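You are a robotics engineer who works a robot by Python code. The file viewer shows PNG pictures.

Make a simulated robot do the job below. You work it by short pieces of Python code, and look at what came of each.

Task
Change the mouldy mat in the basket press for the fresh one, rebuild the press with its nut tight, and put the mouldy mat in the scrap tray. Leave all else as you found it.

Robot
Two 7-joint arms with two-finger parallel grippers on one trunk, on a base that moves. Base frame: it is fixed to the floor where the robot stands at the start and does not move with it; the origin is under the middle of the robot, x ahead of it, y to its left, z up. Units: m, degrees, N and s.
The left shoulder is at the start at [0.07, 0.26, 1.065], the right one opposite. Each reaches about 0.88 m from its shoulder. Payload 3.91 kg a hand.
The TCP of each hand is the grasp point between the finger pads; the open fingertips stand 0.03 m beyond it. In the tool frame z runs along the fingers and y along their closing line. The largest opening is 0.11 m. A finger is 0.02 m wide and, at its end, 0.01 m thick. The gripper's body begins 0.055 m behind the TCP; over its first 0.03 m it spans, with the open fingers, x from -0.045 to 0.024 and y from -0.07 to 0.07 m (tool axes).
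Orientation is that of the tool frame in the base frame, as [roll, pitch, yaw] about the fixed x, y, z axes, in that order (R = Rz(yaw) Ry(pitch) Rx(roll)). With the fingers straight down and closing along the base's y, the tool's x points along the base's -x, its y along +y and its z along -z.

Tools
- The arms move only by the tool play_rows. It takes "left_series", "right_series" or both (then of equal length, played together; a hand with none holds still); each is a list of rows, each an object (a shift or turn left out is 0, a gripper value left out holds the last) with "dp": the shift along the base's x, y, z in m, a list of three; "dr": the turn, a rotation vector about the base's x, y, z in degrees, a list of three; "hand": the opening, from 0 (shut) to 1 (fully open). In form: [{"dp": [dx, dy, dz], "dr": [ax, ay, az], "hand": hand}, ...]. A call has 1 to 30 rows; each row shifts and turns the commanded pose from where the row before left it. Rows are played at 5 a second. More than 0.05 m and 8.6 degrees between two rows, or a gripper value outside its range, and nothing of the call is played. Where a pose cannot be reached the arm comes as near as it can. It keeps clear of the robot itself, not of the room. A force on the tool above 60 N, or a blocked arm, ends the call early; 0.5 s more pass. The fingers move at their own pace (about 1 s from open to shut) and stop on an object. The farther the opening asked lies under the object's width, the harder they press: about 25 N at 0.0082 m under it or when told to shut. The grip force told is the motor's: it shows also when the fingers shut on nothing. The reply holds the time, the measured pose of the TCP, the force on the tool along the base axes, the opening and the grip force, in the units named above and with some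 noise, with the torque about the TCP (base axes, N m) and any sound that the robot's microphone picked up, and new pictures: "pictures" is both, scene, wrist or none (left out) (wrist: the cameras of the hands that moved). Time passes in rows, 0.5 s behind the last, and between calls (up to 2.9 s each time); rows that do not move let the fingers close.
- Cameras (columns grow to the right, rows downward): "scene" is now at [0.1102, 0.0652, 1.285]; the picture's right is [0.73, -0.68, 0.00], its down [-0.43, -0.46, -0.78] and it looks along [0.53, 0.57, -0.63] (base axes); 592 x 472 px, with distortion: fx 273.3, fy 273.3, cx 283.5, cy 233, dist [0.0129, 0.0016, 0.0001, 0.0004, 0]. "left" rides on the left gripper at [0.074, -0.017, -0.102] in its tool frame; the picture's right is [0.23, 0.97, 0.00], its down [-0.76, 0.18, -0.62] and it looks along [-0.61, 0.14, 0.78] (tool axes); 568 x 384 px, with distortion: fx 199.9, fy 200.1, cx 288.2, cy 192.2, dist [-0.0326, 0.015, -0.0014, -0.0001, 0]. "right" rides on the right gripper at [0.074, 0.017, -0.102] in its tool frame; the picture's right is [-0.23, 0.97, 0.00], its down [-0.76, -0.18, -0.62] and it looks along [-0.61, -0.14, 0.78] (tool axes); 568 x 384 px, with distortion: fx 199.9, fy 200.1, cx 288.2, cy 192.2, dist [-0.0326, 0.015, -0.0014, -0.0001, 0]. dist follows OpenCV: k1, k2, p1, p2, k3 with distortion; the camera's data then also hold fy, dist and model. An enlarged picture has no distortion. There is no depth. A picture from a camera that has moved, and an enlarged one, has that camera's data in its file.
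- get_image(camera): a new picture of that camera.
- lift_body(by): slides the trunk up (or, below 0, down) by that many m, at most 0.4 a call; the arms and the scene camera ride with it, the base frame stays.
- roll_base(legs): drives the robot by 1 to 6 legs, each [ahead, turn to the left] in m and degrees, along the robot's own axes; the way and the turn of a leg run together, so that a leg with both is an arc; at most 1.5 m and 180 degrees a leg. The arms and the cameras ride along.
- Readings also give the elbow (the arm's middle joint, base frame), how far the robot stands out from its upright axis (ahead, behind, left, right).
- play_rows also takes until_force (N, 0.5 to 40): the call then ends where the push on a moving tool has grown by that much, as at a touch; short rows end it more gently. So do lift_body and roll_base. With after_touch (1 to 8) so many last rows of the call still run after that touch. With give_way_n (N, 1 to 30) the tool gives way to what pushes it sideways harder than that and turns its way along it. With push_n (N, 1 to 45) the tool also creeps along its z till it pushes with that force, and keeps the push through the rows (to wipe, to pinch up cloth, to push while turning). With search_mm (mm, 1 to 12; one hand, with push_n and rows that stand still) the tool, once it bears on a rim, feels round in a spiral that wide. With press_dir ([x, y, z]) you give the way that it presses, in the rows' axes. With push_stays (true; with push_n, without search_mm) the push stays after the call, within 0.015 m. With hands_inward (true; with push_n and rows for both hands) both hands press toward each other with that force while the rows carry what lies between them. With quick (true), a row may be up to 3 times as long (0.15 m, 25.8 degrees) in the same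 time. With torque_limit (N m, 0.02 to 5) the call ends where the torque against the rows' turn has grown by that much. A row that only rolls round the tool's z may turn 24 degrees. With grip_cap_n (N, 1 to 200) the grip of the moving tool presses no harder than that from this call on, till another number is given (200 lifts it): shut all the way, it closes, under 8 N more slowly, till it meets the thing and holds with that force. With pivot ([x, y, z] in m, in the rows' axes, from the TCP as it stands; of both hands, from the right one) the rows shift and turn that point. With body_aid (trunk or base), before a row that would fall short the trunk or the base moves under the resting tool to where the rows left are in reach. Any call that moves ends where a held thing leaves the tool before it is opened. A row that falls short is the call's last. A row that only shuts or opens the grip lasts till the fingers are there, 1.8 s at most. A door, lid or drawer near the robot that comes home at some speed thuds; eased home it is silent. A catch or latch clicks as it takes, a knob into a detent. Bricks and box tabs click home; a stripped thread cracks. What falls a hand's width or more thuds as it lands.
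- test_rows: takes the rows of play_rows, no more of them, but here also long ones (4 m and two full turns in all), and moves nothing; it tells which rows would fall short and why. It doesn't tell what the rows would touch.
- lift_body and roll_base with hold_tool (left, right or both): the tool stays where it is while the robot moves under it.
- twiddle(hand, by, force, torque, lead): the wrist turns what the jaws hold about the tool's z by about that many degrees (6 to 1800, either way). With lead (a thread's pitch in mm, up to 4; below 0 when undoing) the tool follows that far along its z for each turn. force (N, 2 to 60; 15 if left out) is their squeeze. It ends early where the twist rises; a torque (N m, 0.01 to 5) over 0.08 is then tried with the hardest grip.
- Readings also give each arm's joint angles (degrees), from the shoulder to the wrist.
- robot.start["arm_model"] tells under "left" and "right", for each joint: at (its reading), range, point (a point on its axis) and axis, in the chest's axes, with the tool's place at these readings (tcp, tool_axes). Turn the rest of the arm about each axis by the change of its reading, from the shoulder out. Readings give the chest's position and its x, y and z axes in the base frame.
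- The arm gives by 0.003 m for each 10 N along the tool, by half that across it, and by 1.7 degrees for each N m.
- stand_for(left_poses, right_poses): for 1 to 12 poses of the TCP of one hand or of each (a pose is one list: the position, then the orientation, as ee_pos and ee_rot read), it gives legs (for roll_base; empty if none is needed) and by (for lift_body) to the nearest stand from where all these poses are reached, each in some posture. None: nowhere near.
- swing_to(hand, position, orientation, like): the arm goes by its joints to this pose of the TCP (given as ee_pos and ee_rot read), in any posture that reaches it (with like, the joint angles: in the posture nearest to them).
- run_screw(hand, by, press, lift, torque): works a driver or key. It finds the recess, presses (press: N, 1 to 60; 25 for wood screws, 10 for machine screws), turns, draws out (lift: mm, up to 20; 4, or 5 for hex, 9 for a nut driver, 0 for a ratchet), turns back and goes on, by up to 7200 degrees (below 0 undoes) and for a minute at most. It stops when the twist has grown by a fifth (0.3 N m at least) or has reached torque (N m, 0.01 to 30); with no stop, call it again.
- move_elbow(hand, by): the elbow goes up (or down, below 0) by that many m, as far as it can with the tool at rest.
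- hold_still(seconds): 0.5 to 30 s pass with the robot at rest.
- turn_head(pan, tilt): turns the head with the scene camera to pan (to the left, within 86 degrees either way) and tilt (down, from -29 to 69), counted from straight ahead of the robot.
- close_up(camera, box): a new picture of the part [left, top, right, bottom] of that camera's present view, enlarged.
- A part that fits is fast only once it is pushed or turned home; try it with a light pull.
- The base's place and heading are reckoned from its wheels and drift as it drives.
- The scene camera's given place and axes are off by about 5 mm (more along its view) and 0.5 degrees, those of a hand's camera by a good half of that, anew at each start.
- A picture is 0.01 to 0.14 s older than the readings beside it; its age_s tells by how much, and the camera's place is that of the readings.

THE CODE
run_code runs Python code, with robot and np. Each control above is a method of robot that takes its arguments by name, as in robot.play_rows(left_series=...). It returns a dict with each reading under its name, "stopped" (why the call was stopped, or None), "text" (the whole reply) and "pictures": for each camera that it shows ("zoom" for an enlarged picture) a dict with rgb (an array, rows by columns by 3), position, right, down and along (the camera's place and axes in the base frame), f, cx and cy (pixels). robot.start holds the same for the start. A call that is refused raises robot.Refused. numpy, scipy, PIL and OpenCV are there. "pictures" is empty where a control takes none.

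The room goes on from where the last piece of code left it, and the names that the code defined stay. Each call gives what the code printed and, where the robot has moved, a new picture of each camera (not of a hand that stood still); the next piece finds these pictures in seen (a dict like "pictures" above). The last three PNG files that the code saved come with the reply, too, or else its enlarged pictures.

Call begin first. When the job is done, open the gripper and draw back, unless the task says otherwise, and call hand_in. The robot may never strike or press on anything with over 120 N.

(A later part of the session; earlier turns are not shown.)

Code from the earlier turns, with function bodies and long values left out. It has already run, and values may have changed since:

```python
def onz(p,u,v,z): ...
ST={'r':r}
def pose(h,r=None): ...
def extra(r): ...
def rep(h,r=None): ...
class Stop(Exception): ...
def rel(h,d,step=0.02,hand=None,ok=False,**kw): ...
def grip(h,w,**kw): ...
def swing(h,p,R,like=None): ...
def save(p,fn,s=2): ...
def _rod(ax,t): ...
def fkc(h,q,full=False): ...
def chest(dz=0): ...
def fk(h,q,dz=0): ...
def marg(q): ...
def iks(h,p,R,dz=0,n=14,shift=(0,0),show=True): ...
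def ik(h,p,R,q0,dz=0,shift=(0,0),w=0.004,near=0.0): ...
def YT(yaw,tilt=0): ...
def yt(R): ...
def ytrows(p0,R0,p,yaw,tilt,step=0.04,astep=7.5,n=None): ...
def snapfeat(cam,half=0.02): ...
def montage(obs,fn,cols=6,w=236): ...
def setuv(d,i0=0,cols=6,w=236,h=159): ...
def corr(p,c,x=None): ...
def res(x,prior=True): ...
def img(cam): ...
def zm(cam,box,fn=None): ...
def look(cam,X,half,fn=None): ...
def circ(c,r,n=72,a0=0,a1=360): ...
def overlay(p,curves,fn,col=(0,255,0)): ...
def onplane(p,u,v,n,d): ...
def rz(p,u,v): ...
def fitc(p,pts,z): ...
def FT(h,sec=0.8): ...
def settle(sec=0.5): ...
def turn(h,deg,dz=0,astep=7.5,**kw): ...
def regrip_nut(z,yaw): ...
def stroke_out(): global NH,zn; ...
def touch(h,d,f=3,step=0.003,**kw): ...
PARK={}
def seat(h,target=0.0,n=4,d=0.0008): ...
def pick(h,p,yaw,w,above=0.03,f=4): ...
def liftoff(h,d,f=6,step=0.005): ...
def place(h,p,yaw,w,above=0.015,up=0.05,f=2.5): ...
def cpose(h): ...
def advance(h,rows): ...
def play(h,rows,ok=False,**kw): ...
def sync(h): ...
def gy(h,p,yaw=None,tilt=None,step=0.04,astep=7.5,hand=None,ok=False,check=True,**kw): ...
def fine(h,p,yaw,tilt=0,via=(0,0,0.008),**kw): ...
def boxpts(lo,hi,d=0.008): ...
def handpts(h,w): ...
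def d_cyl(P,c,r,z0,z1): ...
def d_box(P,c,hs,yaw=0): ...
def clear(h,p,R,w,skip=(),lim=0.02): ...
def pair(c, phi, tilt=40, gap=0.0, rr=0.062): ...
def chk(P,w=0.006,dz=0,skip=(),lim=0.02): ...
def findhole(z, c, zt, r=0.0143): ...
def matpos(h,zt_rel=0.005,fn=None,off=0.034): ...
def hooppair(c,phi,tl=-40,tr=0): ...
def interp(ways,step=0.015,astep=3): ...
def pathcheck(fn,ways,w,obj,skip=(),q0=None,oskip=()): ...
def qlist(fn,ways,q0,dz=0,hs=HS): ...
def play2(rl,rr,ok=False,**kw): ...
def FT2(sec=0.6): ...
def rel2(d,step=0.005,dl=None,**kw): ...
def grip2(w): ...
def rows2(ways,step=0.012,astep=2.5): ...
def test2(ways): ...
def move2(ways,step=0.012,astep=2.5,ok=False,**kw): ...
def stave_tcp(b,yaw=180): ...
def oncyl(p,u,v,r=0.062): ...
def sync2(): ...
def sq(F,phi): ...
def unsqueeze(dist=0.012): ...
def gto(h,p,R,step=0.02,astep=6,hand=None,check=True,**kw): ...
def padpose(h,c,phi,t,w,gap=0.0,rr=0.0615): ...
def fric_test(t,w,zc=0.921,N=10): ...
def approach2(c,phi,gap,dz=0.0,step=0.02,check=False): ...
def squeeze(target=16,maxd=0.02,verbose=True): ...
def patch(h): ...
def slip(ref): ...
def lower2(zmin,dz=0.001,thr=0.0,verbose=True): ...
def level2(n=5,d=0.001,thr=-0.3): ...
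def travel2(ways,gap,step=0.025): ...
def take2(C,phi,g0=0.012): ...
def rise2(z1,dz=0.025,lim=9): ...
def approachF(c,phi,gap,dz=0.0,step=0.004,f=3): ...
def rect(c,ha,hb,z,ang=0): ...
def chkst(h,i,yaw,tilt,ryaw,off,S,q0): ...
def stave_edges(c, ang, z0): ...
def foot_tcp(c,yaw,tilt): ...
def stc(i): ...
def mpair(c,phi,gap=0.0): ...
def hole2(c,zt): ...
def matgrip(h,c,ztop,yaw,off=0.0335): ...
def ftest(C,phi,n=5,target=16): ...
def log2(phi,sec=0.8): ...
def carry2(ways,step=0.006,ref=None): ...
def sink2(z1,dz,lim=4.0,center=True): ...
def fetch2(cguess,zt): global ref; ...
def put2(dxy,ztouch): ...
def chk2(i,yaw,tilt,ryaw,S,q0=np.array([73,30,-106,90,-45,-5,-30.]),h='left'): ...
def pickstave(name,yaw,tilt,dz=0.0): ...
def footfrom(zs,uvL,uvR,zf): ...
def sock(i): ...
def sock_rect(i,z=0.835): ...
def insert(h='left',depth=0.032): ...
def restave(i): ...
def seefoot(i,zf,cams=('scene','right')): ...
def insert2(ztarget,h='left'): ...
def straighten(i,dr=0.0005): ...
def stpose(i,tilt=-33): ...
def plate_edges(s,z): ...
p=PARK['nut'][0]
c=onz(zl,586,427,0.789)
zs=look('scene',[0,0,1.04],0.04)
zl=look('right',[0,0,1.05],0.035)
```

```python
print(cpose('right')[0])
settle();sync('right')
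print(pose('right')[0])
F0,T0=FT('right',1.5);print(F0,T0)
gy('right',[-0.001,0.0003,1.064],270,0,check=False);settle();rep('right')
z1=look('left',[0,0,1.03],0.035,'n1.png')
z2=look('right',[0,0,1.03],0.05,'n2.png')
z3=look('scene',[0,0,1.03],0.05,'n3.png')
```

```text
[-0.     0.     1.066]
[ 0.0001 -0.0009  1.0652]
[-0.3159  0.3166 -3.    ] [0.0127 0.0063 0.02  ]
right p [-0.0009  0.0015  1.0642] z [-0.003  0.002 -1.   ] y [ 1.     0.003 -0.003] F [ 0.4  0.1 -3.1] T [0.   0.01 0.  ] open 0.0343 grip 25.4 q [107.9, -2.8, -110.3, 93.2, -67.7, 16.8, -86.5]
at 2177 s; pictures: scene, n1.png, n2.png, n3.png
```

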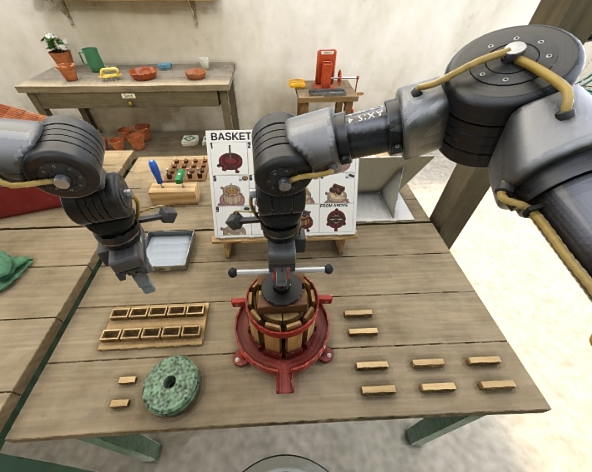

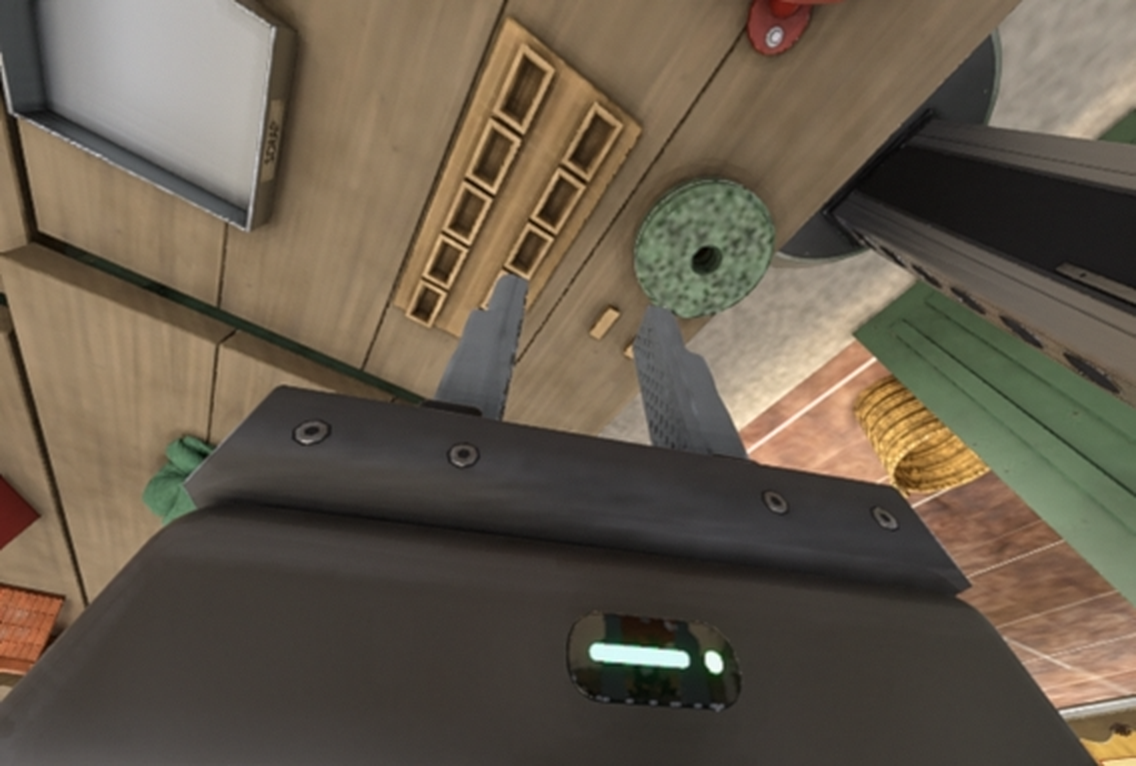

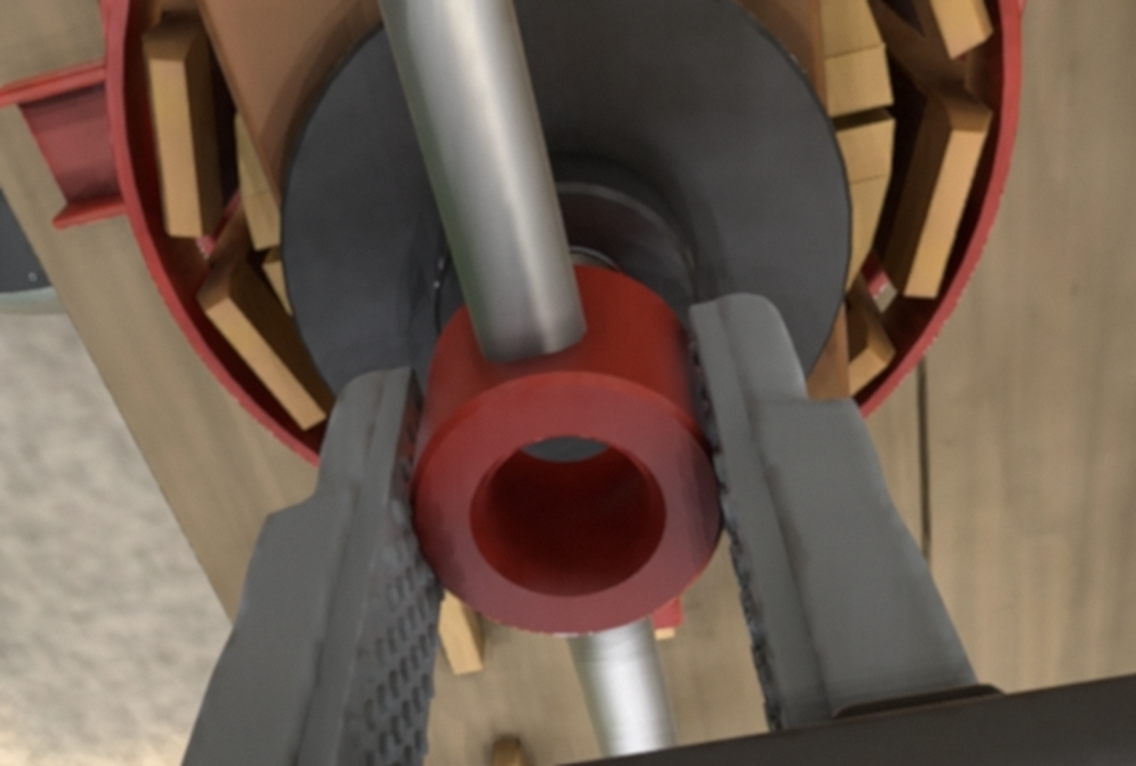

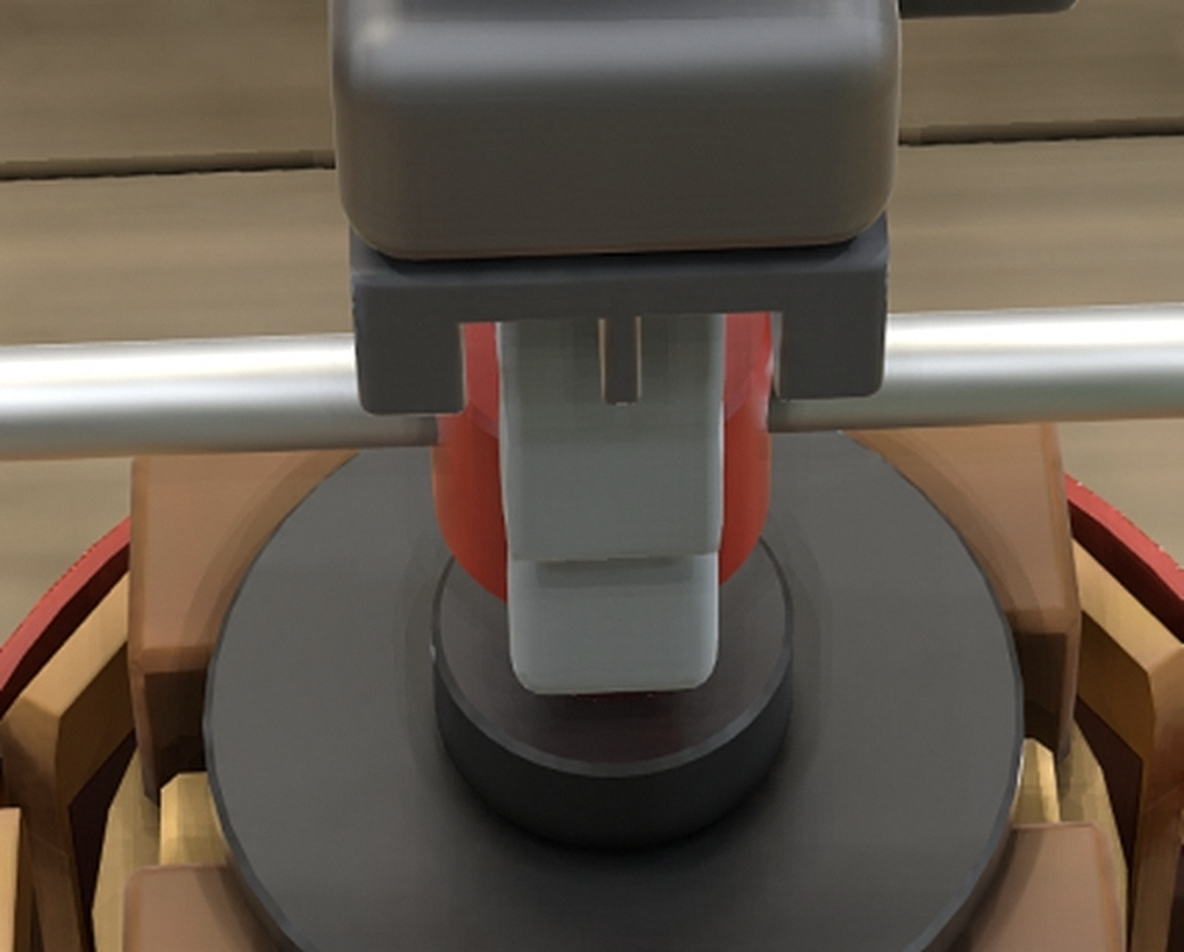

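```python
def mp(h,n=5):
    P=[]
    for i in range(n):
        settle();P.append(pose(h)[0])
    return np.mean(P,0).round(4)
print(mp('right'))
gy('right',[-0.0005,0.0,1.062],270,0,check=False);print(mp('right'),cpose('right')[0])
r=touch('right',[0,0,-0.012],f=3,step=0.001);print(r['stopped']);rep('right')
print(FT('right',1.0),mp('right',3))
z2=look('right',[0,0,1.03],0.04,'n2.png')
```

```text
[-0.0009  0.0015  1.0642]
[0.0006 0.     1.063 ] [-0.0005  0.      1.062 ]
stopped in row 7 (right hand): the force on the tool changed by as much as was asked; the commanded pose now lies on the row's line, as far along as the tool got
right p [-0.0003 -0.0004  1.0571] z [ 0.002  0.002 -1.   ] y [ 1.    -0.     0.002] F [ 1.9  1.  -0.6] T [ 0.03 -0.14  0.04] open 0.0343 grip 25.4 q [107.1, -2.9, -110.8, 93.0, -67.4, 16.0, -86.7] right joints allow a turn about the tool's z of: [260.0, -100.0] stopped in row 7 (right hand): the force on the tool changed by as much as was asked; the commanded pose now lies on the row's line, as far along as the tool got
(array([ 1.6453,  0.8203, -2.    ]), array([-0.2532, -0.1894,  0.04  ])) [-0.0003 -0.0004  1.0571]
at 2187 s; pictures: scene, right, n2.png
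```

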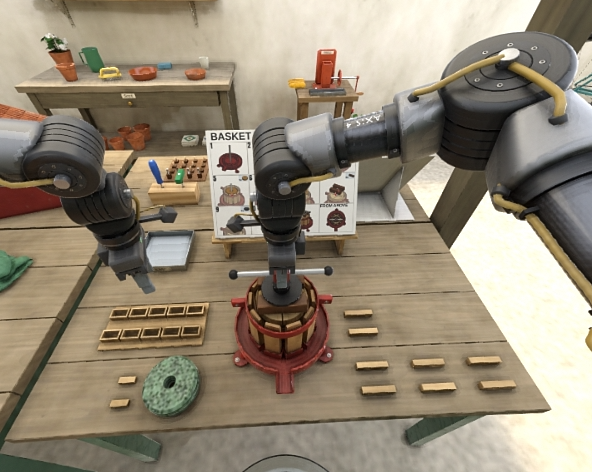

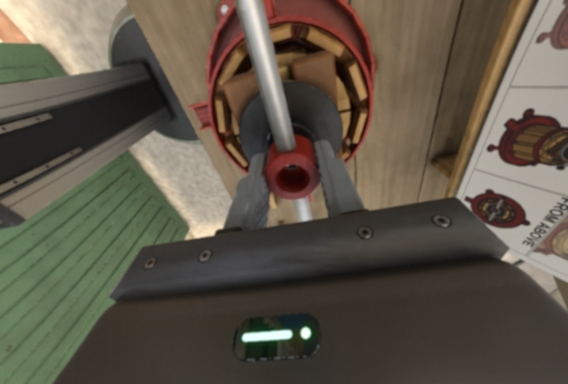

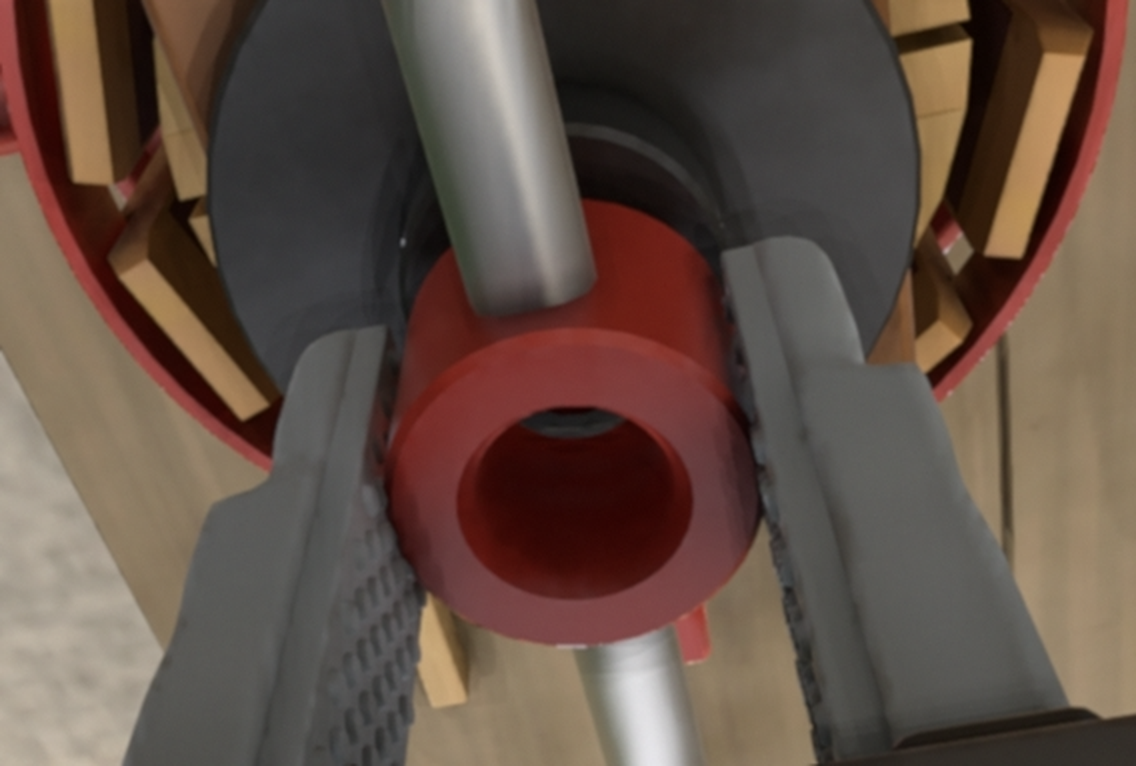

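```python
rel('right',[0.0003,0.0001,-0.0008]);print(FT('right',0.8),pose('right')[0])
for k in range(3):
    r=turn('right',-60,-0.00067,astep=6,torque_limit=0.3,ok=True);print(r['stopped']);rep('right')
    if r['stopped']:break
print(FT('right',0.8))
```

```text
(array([-0.8546, -0.6631, -3.1   ]), array([ 0.2371, -0.0477, -0.04  ])) [-0.0003 -0.0004  1.0571]
None
right p [-0.0001  0.0009  1.0561] z [ 0.001 -0.002 -1.   ] y [ 0.502 -0.865  0.002] F [-1.   3.   0.2] T [-0.11 -0.03  0.01] open 0.0343 grip 25.0 q [106.2, -2.6, -109.2, 92.8, -69.2, 15.1, -27.1] right joints allow a turn about the tool's z of: [200.0, -160.0]
None
right p [0.0005 0.0009 1.0567] z [-0.001 -0.002 -1.   ] y [-0.5   -0.866  0.002] F [ 0.3  1.7 -0.1] T [-0.08  0.03 -0.02] open 0.0343 grip 25.5 q [105.5, -2.5, -108.3, 92.5, -70.3, 14.7, 32.4] right joints allow a turn about the tool's z of: [140.0, -220.0]
None
right p [0.0005 0.0012 1.0539] z [-0. -0. -1.] y [-1.    -0.003  0.   ] F [-0.4  2.7 -0.1] T [ 0.01 -0.07  0.04] open 0.0343 grip 24.5 q [104.0, -2.3, -106.8, 91.9, -72.1, 13.4, 91.6] right joints allow a turn about the tool's z of: [80.0, -280.0]
(array([ 1.1412,  2.4653, -0.1   ]), array([ 0.1456,  0.1516, -0.06  ]))
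at 2196 s; pictures: scene, right
```

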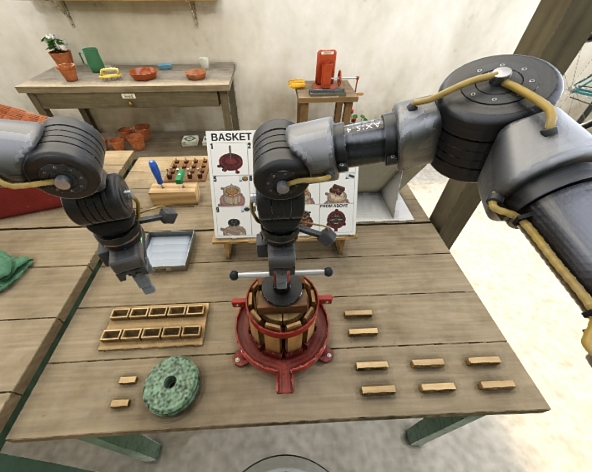

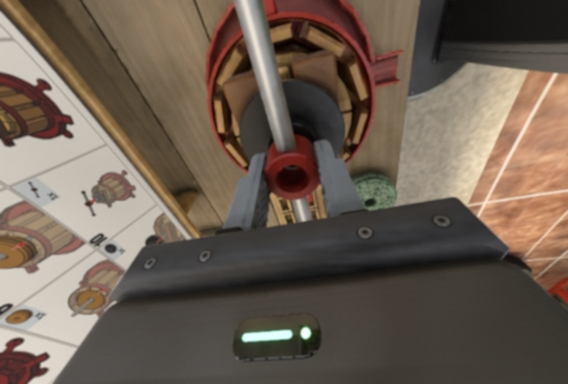

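```python
print(cpose('right')[0])
rel('right',[0,0.0004,0.0015]);print(FT('right',0.8),pose('right')[0])
rel('right',[0,0,0.001]);print(FT('right',0.8),pose('right')[0])
rel('right',[0,0,-0.0025]);print(FT('right',0.8),pose('right')[0])
```

```text
[0.0005 0.0012 1.0539]
(array([-1.2314,  1.6774, -2.1   ]), array([ 0.3004,  0.0155, -0.02  ])) [0.0005 0.0012 1.0539]
(array([-1.7048,  2.4685, -5.2   ]), array([-0.1613, -0.0409, -0.04  ])) [0.0005 0.0012 1.0539]
(array([-0.0923,  2.2453,  0.    ]), array([0.1898, 0.0314, 0.04  ])) [0.0005 0.0012 1.0539]
at 2200 s; pictures: scene
```

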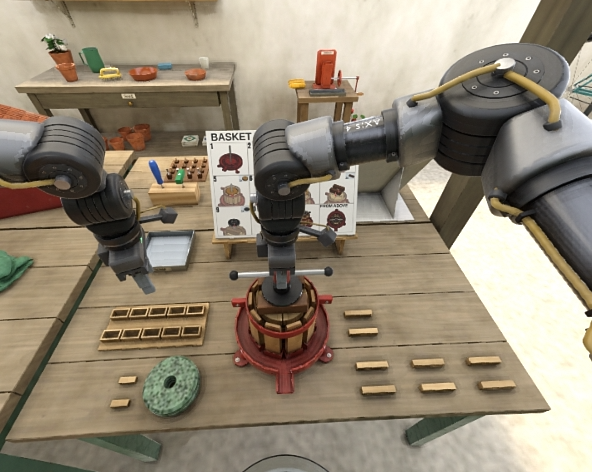

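```python
r=turn('right',-60,-0.00067,astep=6,torque_limit=0.3,ok=True);print(r['stopped']);rep('right')
print(FT('right',0.8),pose('right')[0])
rel('right',[0,0,0.002]);print(FT('right',0.8),pose('right')[0])
rel('right',[0,0,0.0015]);print(FT('right',0.8),pose('right')[0])
rel('right',[0,0,-0.0035]);print(FT('right',0.8),pose('right')[0])
print(yt(pose('right')[1]))
```

```text
None
right p [0.0009 0.0017 1.0535] z [ 0.002  0.001 -1.   ] y [-0.498  0.867 -0.   ] F [1.3 2.2 2. ] T [0.04 0.09 0.06] open 0.0343 grip 25.3 q [104.7, -2.4, -107.5, 92.2, -71.3, 13.9, 152.2] right joints allow a turn about the tool's z of: [20.0, -340.0]
(array([2.2183, 4.1084, 1.8   ]), array([-0.2024, -0.0061, -0.08  ])) [0.0009 0.0017 1.0535]
(array([ 1.933 ,  3.5712, -5.    ]), array([-0.1898, -0.0947, -0.02  ])) [0.0009 0.0017 1.0535]
(array([ 0.9209,  3.3826, -6.6   ]), array([-0.2658, -0.1325,  0.02  ])) [0.0009 0.0017 1.0535]
(array([2.5327, 2.5269, 0.4   ]), array([ 0.171 ,  0.1959, -0.05  ])) [0.0009 0.0017 1.0535]
(np.float64(29.9), np.float64(0.10000000000000002))
at 2206 s; pictures: scene, right
```

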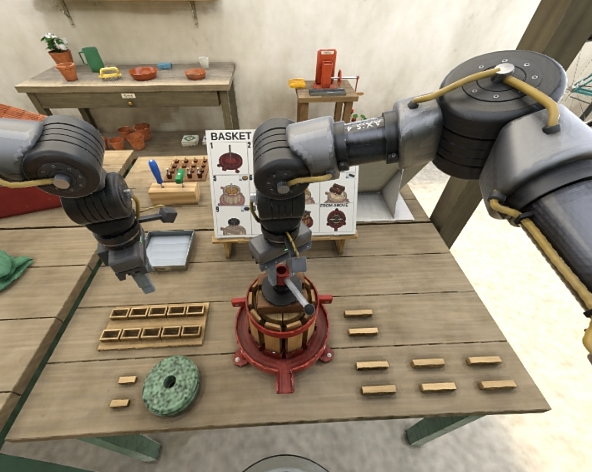

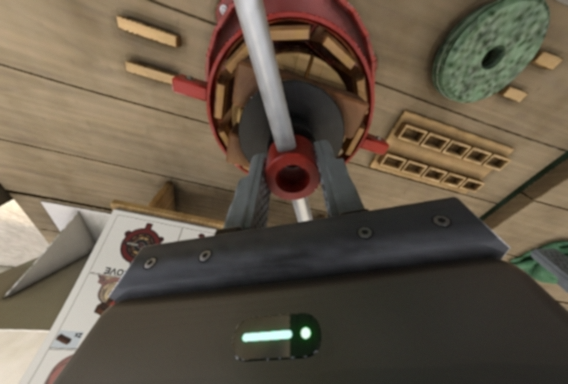

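```python
NC=np.array([0.0004,0.0008])
def regrip_nut(z,yaw):
    grip('right',0.052)
    rel('right',[0,0,0.034],step=0.017)
    settle();sync('right')
    gy('right',[NC[0],NC[1],z+0.032],yaw,0,astep=8.4)
    fine('right',[NC[0],NC[1],z+0.032],yaw,0)
    r=rel('right',[0,0,-0.032],step=0.005,until_force=5,ok=True)
    if r['stopped']: rep('right');raise Stop('touch')
    grip('right',0)
grip('right',0.052)
z1=look('scene',[0,0,1.03],0.09,'n1.png')
regrip_nut(1.0537,210);rep('right');print(FT('right'))
z2=look('right',[0,0,1.03],0.05,'n2.png')
```

```text
right p [0.0015 0.0017 1.0539] z [ 0. -0. -1.] y [ 0.503 -0.864  0.   ] F [1.1 0.9 1.7] T [-0.06 -0.06  0.  ] open 0.0341 grip 25.4 q [116.2, -7.4, -125.6, 95.4, -48.9, 22.5, -20.0] right joints allow a turn about the tool's z of: [200.0, -160.0]
(array([2.1829, 0.8513, 0.4   ]), array([ 0.2152,  0.1389, -0.03  ]))
at 2222 s; pictures: scene, right, n1.png, n2.png
```

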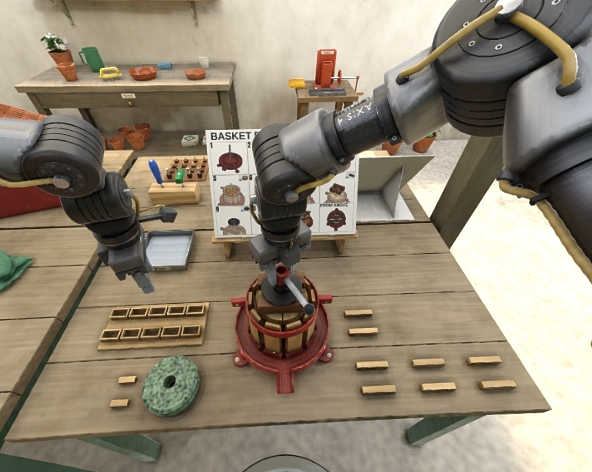

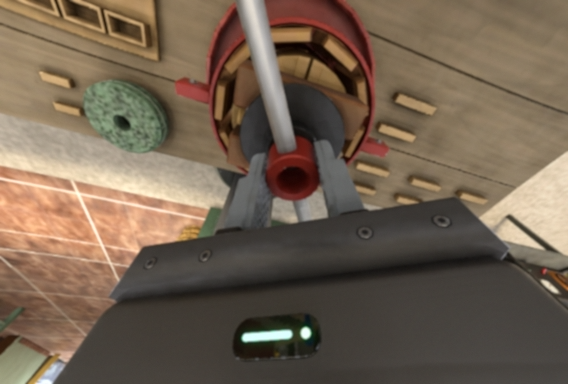

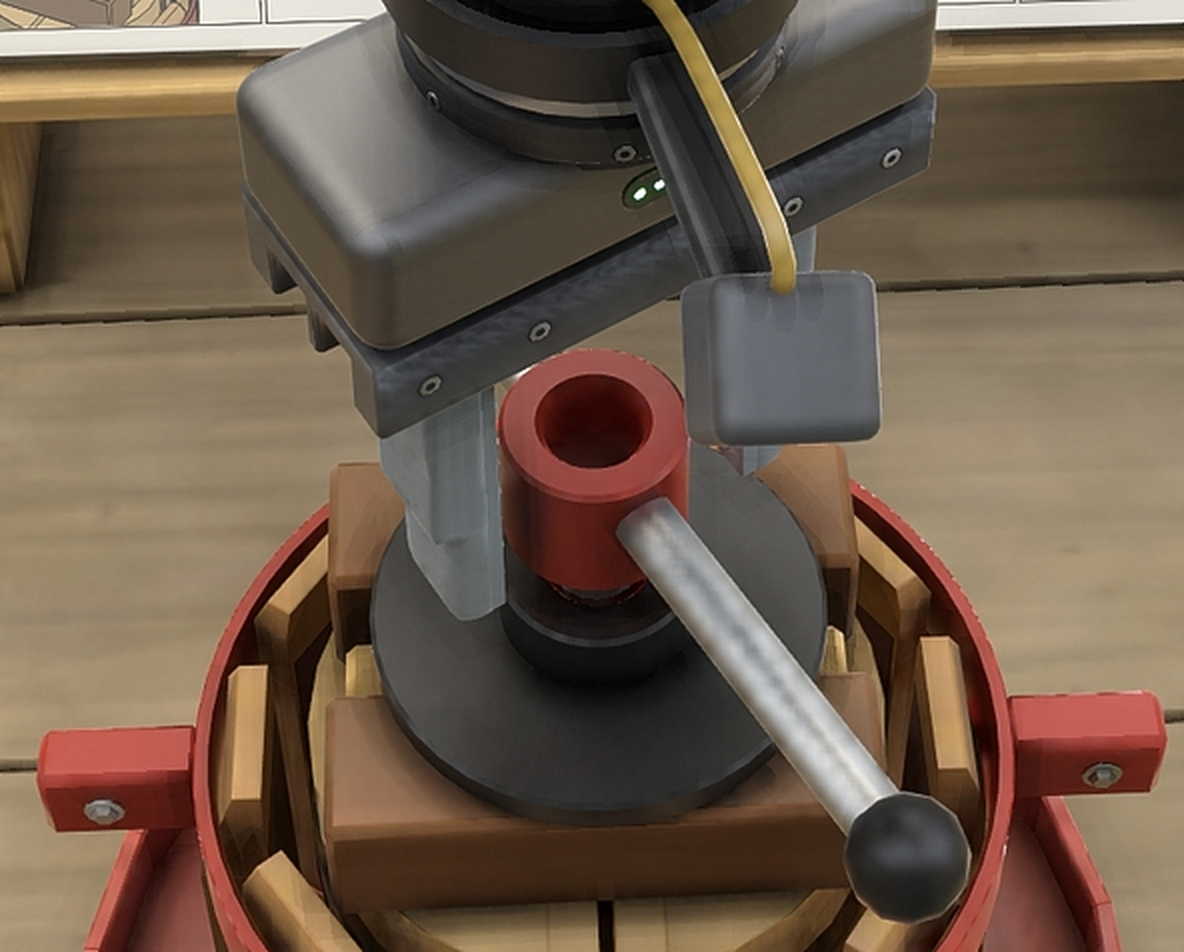

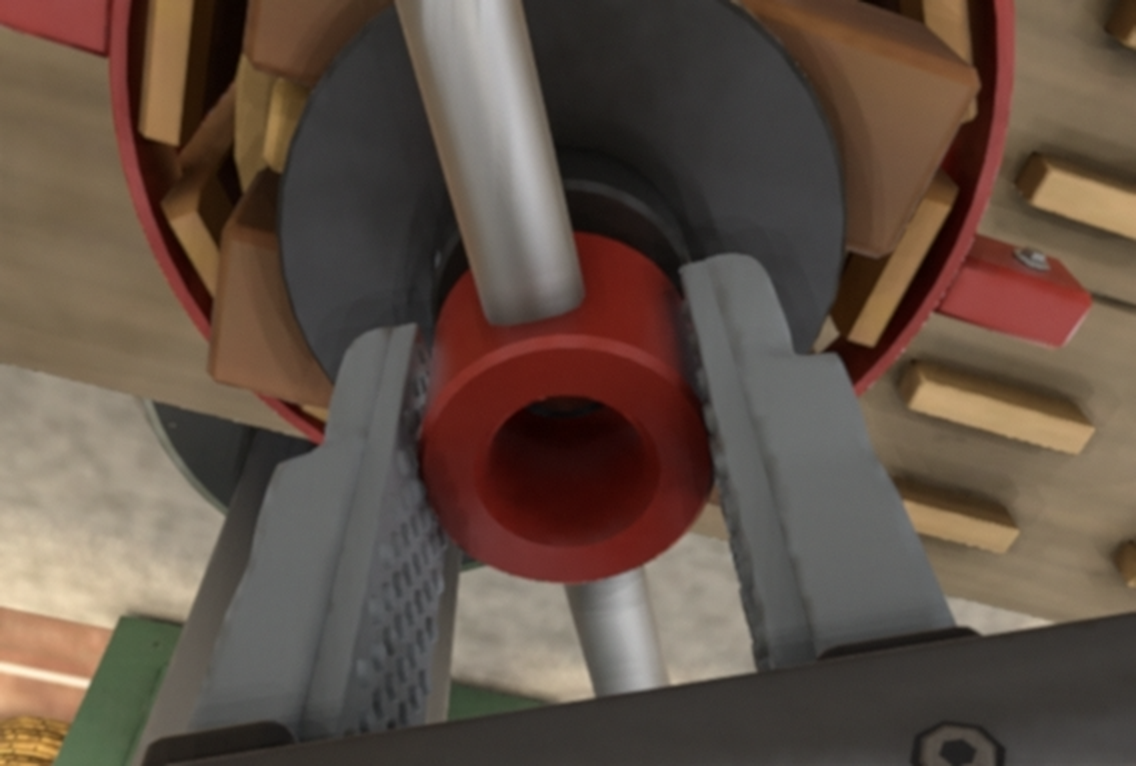

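```python
ZN=1.0537;TOT=240
def stroke(deg,lim=0.3,astep=7.5):
    global ZN,TOT
    y0=yt(pose('right')[1])[0]
    r=turn('right',-deg,-0.004*deg/360,astep=astep,torque_limit=lim,ok=True)
    y1=yt(pose('right')[1])[0];d=(y0-y1)%360
    if d>300:d-=360
    ZN-=0.004*d/360;TOT+=d
    print('turned %.0f tot %.0f ZN %.4f'%(d,TOT,ZN),r['stopped']);rep('right')
    return r
r=stroke(120)
for k in range(3):
    if r['stopped']:break
    regrip_nut(ZN,270);print('grip',ST['r']['right_opening'],pose('right')[0])
    r=stroke(180)
```

```text
turned 121 tot 361 ZN 1.0524 None
right p [-0.0008  0.0007  1.0526] z [-0.002 -0.002 -1.   ] y [-1.     0.007  0.002] F [-1.8 -2.2  2.3] T [0.15 0.07 0.03] open 0.0341 grip 25.0 q [105.3, -2.8, -108.9, 92.1, -69.9, 14.6, 92.7] right joints allow a turn about the tool's z of: [80.0, -280.0]
grip 0.0341 [0.0007 0.0014 1.0511]
turned 180 tot 541 ZN 1.0504 None
right p [0.0016 0.0002 1.0487] z [-0.    -0.002 -1.   ] y [-1.     0.002  0.   ] F [-0.5  0.4  0.3] T [-0.25 -0.04  0.01] open 0.0342 grip 25.3 q [105.5, -2.8, -109.5, 92.3, -69.2, 14.6, 92.8] right joints allow a turn about the tool's z of: [80.0, -280.0]
grip 0.0342 [-0.0003  0.0006  1.0491]
turned 180 tot 721 ZN 1.0484 None
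right p [-0.0002  0.0002  1.0482] z [ 0.002  0.002 -1.   ] y [-1.     0.002 -0.002] F [0.3 1.7 0.6] T [ 0.1   0.07 -0.05] open 0.0341 grip 25.2 q [104.6, -2.6, -109.2, 92.2, -69.5, 13.9, 92.4] right joints allow a turn about the tool's z of: [80.0, -280.0]
grip 0.0342 [0.0014 0.0008 1.0474]
turned 180 tot 901 ZN 1.0464 None
right p [0.0008 0.0011 1.0455] z [-0.    -0.005 -1.   ] y [-1.     0.005 -0.   ] F [2.4 1.8 0.2] T [-0.01  0.    0.05] open 0.0342 grip 25.1 q [104.3, -2.8, -108.3, 91.9, -70.7, 13.6, 92.4] right joints allow a turn about the tool's z of: [80.0, -280.0]
at 2281 s; pictures: scene, right
```

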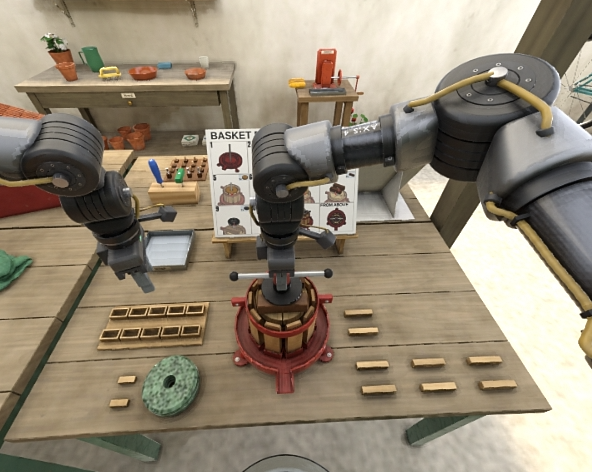

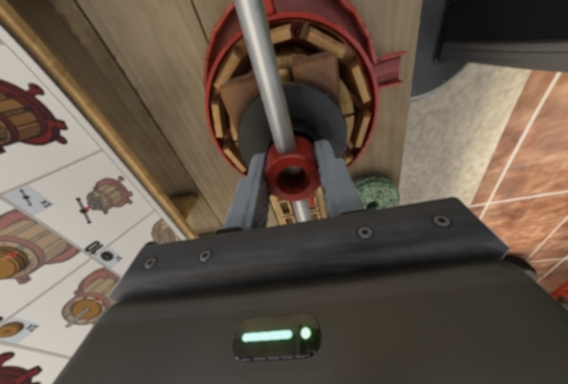

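```python
for k in range(2):
    regrip_nut(ZN,270);print('grip',ST['r']['right_opening'],pose('right')[0])
    r=stroke(180,astep=6)
    if r['stopped']:break
z3=look('scene',[0,0,1.0],0.09,'n3.png')
```

```text
grip 0.0344 [0.0003 0.0021 1.0457]
turned 180 tot 1081 ZN 1.0444 None
right p [ 0.0009 -0.0004  1.0447] z [ 0.     0.003 -1.   ] y [-1.  0. -0.] F [3.3 0.4 3.5] T [0.17 0.03 0.07] open 0.0344 grip 25.4 q [103.7, -2.3, -107.9, 92.2, -70.8, 12.9, 92.0] right joints allow a turn about the tool's z of: [80.0, -280.0]
grip 0.0342 [0.0008 0.0014 1.0425]
turned 180 tot 1261 ZN 1.0424 None
right p [0.0001 0.0006 1.0409] z [ 0.  0. -1.] y [-1.    -0.002 -0.   ] F [-0.4 -0.9  2.4] T [ 0.17 -0.22  0.04] open 0.0342 grip 25.1 q [104.1, -2.9, -109.6, 91.8, -69.3, 13.5, 92.1] right joints allow a turn about the tool's z of: [80.0, -280.0]
at 2321 s; pictures: scene, right, n3.png
```

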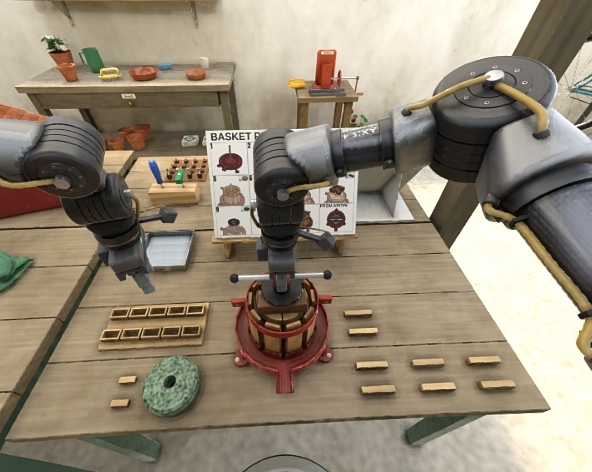

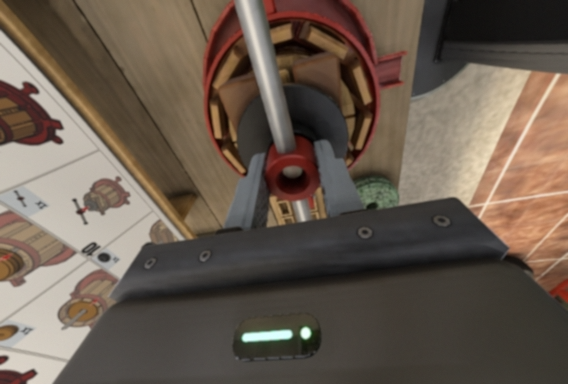

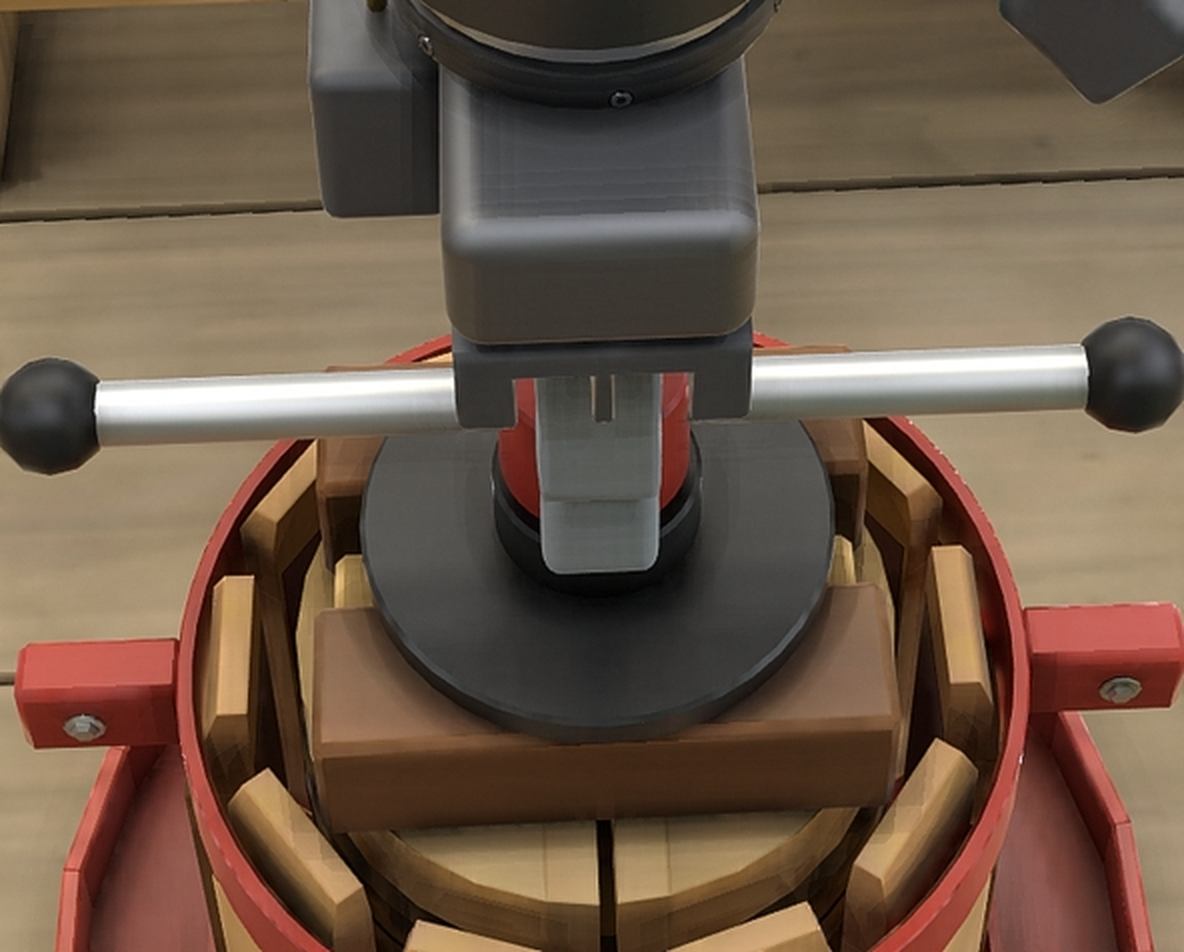

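```python
regrip_nut(1.0422,270);print('grip',ST['r']['right_opening'],pose('right')[0]);ZN=1.0422
print(FT('right'))
for k in range(9):
    r=stroke(20,lim=0.25,astep=3)
    F,T=FT('right',0.8);print('   F',F.round(1),'T',T.round(2))
    if r['stopped'] or T[2]>0.25:break
z2=look('right',[0,0,1.02],0.06,'n2.png')
```

```text
grip 0.0343 [ 0.0015 -0.0001  1.0417]
(array([-2.6564, -0.0602,  0.8   ]), array([0.0127, 0.0063, 0.03  ]))
turned 20 tot 1281 ZN 1.0420 None
right p [ 0.0013 -0.      1.0415] z [ 0.001  0.002 -1.   ] y [ 0.938 -0.345 -0.   ] F [-0.8 -0.6  0.4] T [ 0.11 -0.12  0.05] open 0.0343 grip 24.9 q [113.1, -6.4, -122.9, 94.8, -52.7, 20.0, -61.2] right joints allow a turn about the tool's z of: [240.0, -120.0]
   F [-1.1 -1.1  0.4] T [ 0.02 -0.32 -0.06]
turned 20 tot 1301 ZN 1.0418 None
right p [ 0.0012 -0.      1.0413] z [ 0. -0. -1.] y [ 0.763 -0.647  0.   ] F [-1.3 -0.6 -0.3] T [0.1  0.18 0.05] open 0.0343 grip 24.4 q [111.1, -5.4, -119.8, 94.3, -56.8, 18.6, -42.6] right joints allow a turn about the tool's z of: [220.0, -140.0]
   F [-1.4 -0.9  0.3] T [-0.05 -0.09 -0.03]
turned 20 tot 1321 ZN 1.0415 None
right p [-0.0003  0.0004  1.0416] z [ 0. -0. -1.] y [ 0.5   -0.866  0.   ] F [-4.6 -1.3 -0.8] T [0.16 0.13 0.  ] open 0.0343 grip 25.2 q [109.2, -4.5, -116.8, 93.6, -60.5, 17.3, -24.4] right joints allow a turn about the tool's z of: [200.0, -160.0]
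   F [-3.7 -1.3 -0.4] T [ 0.31 -0.02  0.04]
turned 20 tot 1341 ZN 1.0413 None
right p [-0.0003  0.0005  1.0414] z [-0.003 -0.001 -1.   ] y [ 0.172 -0.985 -0.   ] F [-4.   0.2  0.1] T [ 0.47 -0.03  0.06] open 0.0343 grip 25.2 q [107.8, -4.0, -114.7, 93.1, -63.1, 16.4, -5.3] right joints allow a turn about the tool's z of: [180.0, -180.0]
   F [-3.6 -0.9 -0.4] T [0.56 0.03 0.05]
turned 20 tot 1361 ZN 1.0411 None
right p [-0.0002  0.0006  1.0413] z [-0.002  0.    -1.   ] y [-0.179 -0.984  0.   ] F [-1.7  2.5  0. ] T [-0.53  0.12  0.03] open 0.0343 grip 25.1 q [105.9, -3.3, -111.7, 92.7, -66.7, 14.8, 13.7] right joints allow a turn about the tool's z of: [160.0, -200.0]
   F [-1.2  1.8  0. ] T [-0.46  0.26 -0.03]
turned 20 tot 1381 ZN 1.0409 None
right p [-0.0002  0.0007  1.0412] z [-0.002  0.001 -1.   ] y [-0.498 -0.867 -0.   ] F [-4.  -1.3  0.4] T [0.11 0.12 0.11] open 0.0338 grip 24.3 q [104.6, -2.9, -109.9, 92.0, -68.8, 14.0, 32.3] right joints allow a turn about the tool's z of: [140.0, -220.0]
   F [-3.9 -0.3  0.5] T [-0.02  0.33  0.06]
turned 20 tot 1401 ZN 1.0406 None
right p [-0.0003  0.0017  1.0417] z [-0. -0. -1.] y [-0.767 -0.641  0.   ] F [-3.5  1.6  0.3] T [-0.01  0.12  0.05] open 0.0338 grip 24.7 q [104.6, -2.9, -109.9, 92.0, -68.7, 14.0, 52.6] right joints allow a turn about the tool's z of: [120.0, -240.0]
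   F [-5.7  0.9 -0.5] T [ 0.11 -0.37 -0.05]
turned 20 tot 1420 ZN 1.0404 None
right p [-0.0003  0.0018  1.0416] z [-0.001  0.003 -1.   ] y [-0.94 -0.34  0.  ] F [-0.8  1.8  1.1] T [ 0.03 -0.05 -0.01] open 0.0338 grip 24.8 q [104.0, -2.8, -109.5, 92.0, -69.2, 13.3, 72.3] right joints allow a turn about the tool's z of: [100.0, -260.0]
   F [-1.9  1.7 -0.5] T [ 0.07 -0.16 -0.01]
turned 20 tot 1440 ZN 1.0402 None
right p [-0.0002  0.0017  1.0414] z [ 0.002  0.002 -1.   ] y [-1.    -0.002 -0.002] F [-2.6 -0.5 -2.6] T [ 0.09 -0.44  0.05] open 0.0338 grip 24.9 q [104.4, -2.9, -109.6, 92.1, -69.1, 13.6, 92.5] right joints allow a turn about the tool's z of: [80.0, -280.0]
   F [-4.7 -0.8 -1.9] T [ 0.16 -0.36 -0.05]
at 2358 s; pictures: scene, n2.png
```

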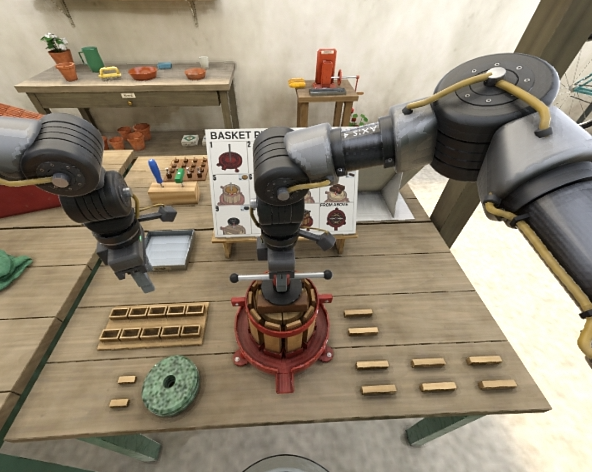

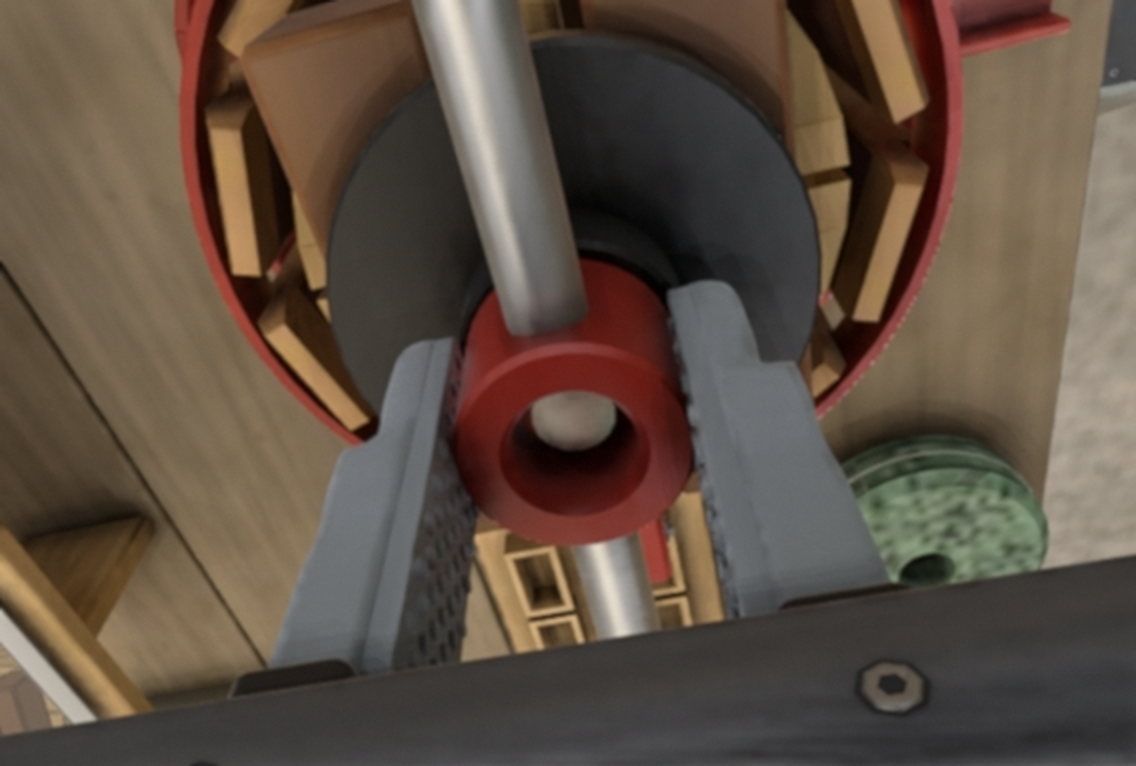

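```python
regrip_nut(1.0420,270);print('grip',ST['r']['right_opening'],pose('right')[0]);ZN=1.042
print(FT('right'))
for k in range(9):
    r=stroke(20,lim=0.25,astep=3)
    F,T=FT('right',0.8);print('   F',F.round(1),'T',T.round(2))
    if r['stopped'] or T[2]>0.25:break
z2=look('right',[0,0,1.02],0.06,'n2.png')
```

```text
grip 0.0338 [0.0004 0.0011 1.0418]
(array([-1.3922, -0.6941,  0.7   ]), array([0.0478, 0.3004, 0.05  ]))
turned 18 tot 1458 ZN 1.0418 stopped in row 7 (right hand): the torque grew by the amount asked; the commanded pose is now the measured one
right p [0.0004 0.0011 1.0417] z [-0.  0. -1.] y [ 0.949 -0.314 -0.   ] F [-0.8 -1.   0.6] T [-0.06  0.08 -0.15] open 0.0338 grip 24.5 q [113.0, -6.6, -123.2, 94.6, -52.6, 20.1, -63.0] right joints allow a turn about the tool's z of: [240.0, -120.0] stopped in row 7 (right hand): the torque grew by the amount asked; the commanded pose is now the measured one
   F [-0.  -0.6 -0.4] T [ 0.01 -0.19 -0.17]
at 2378 s; pictures: scene, right, n2.png
```

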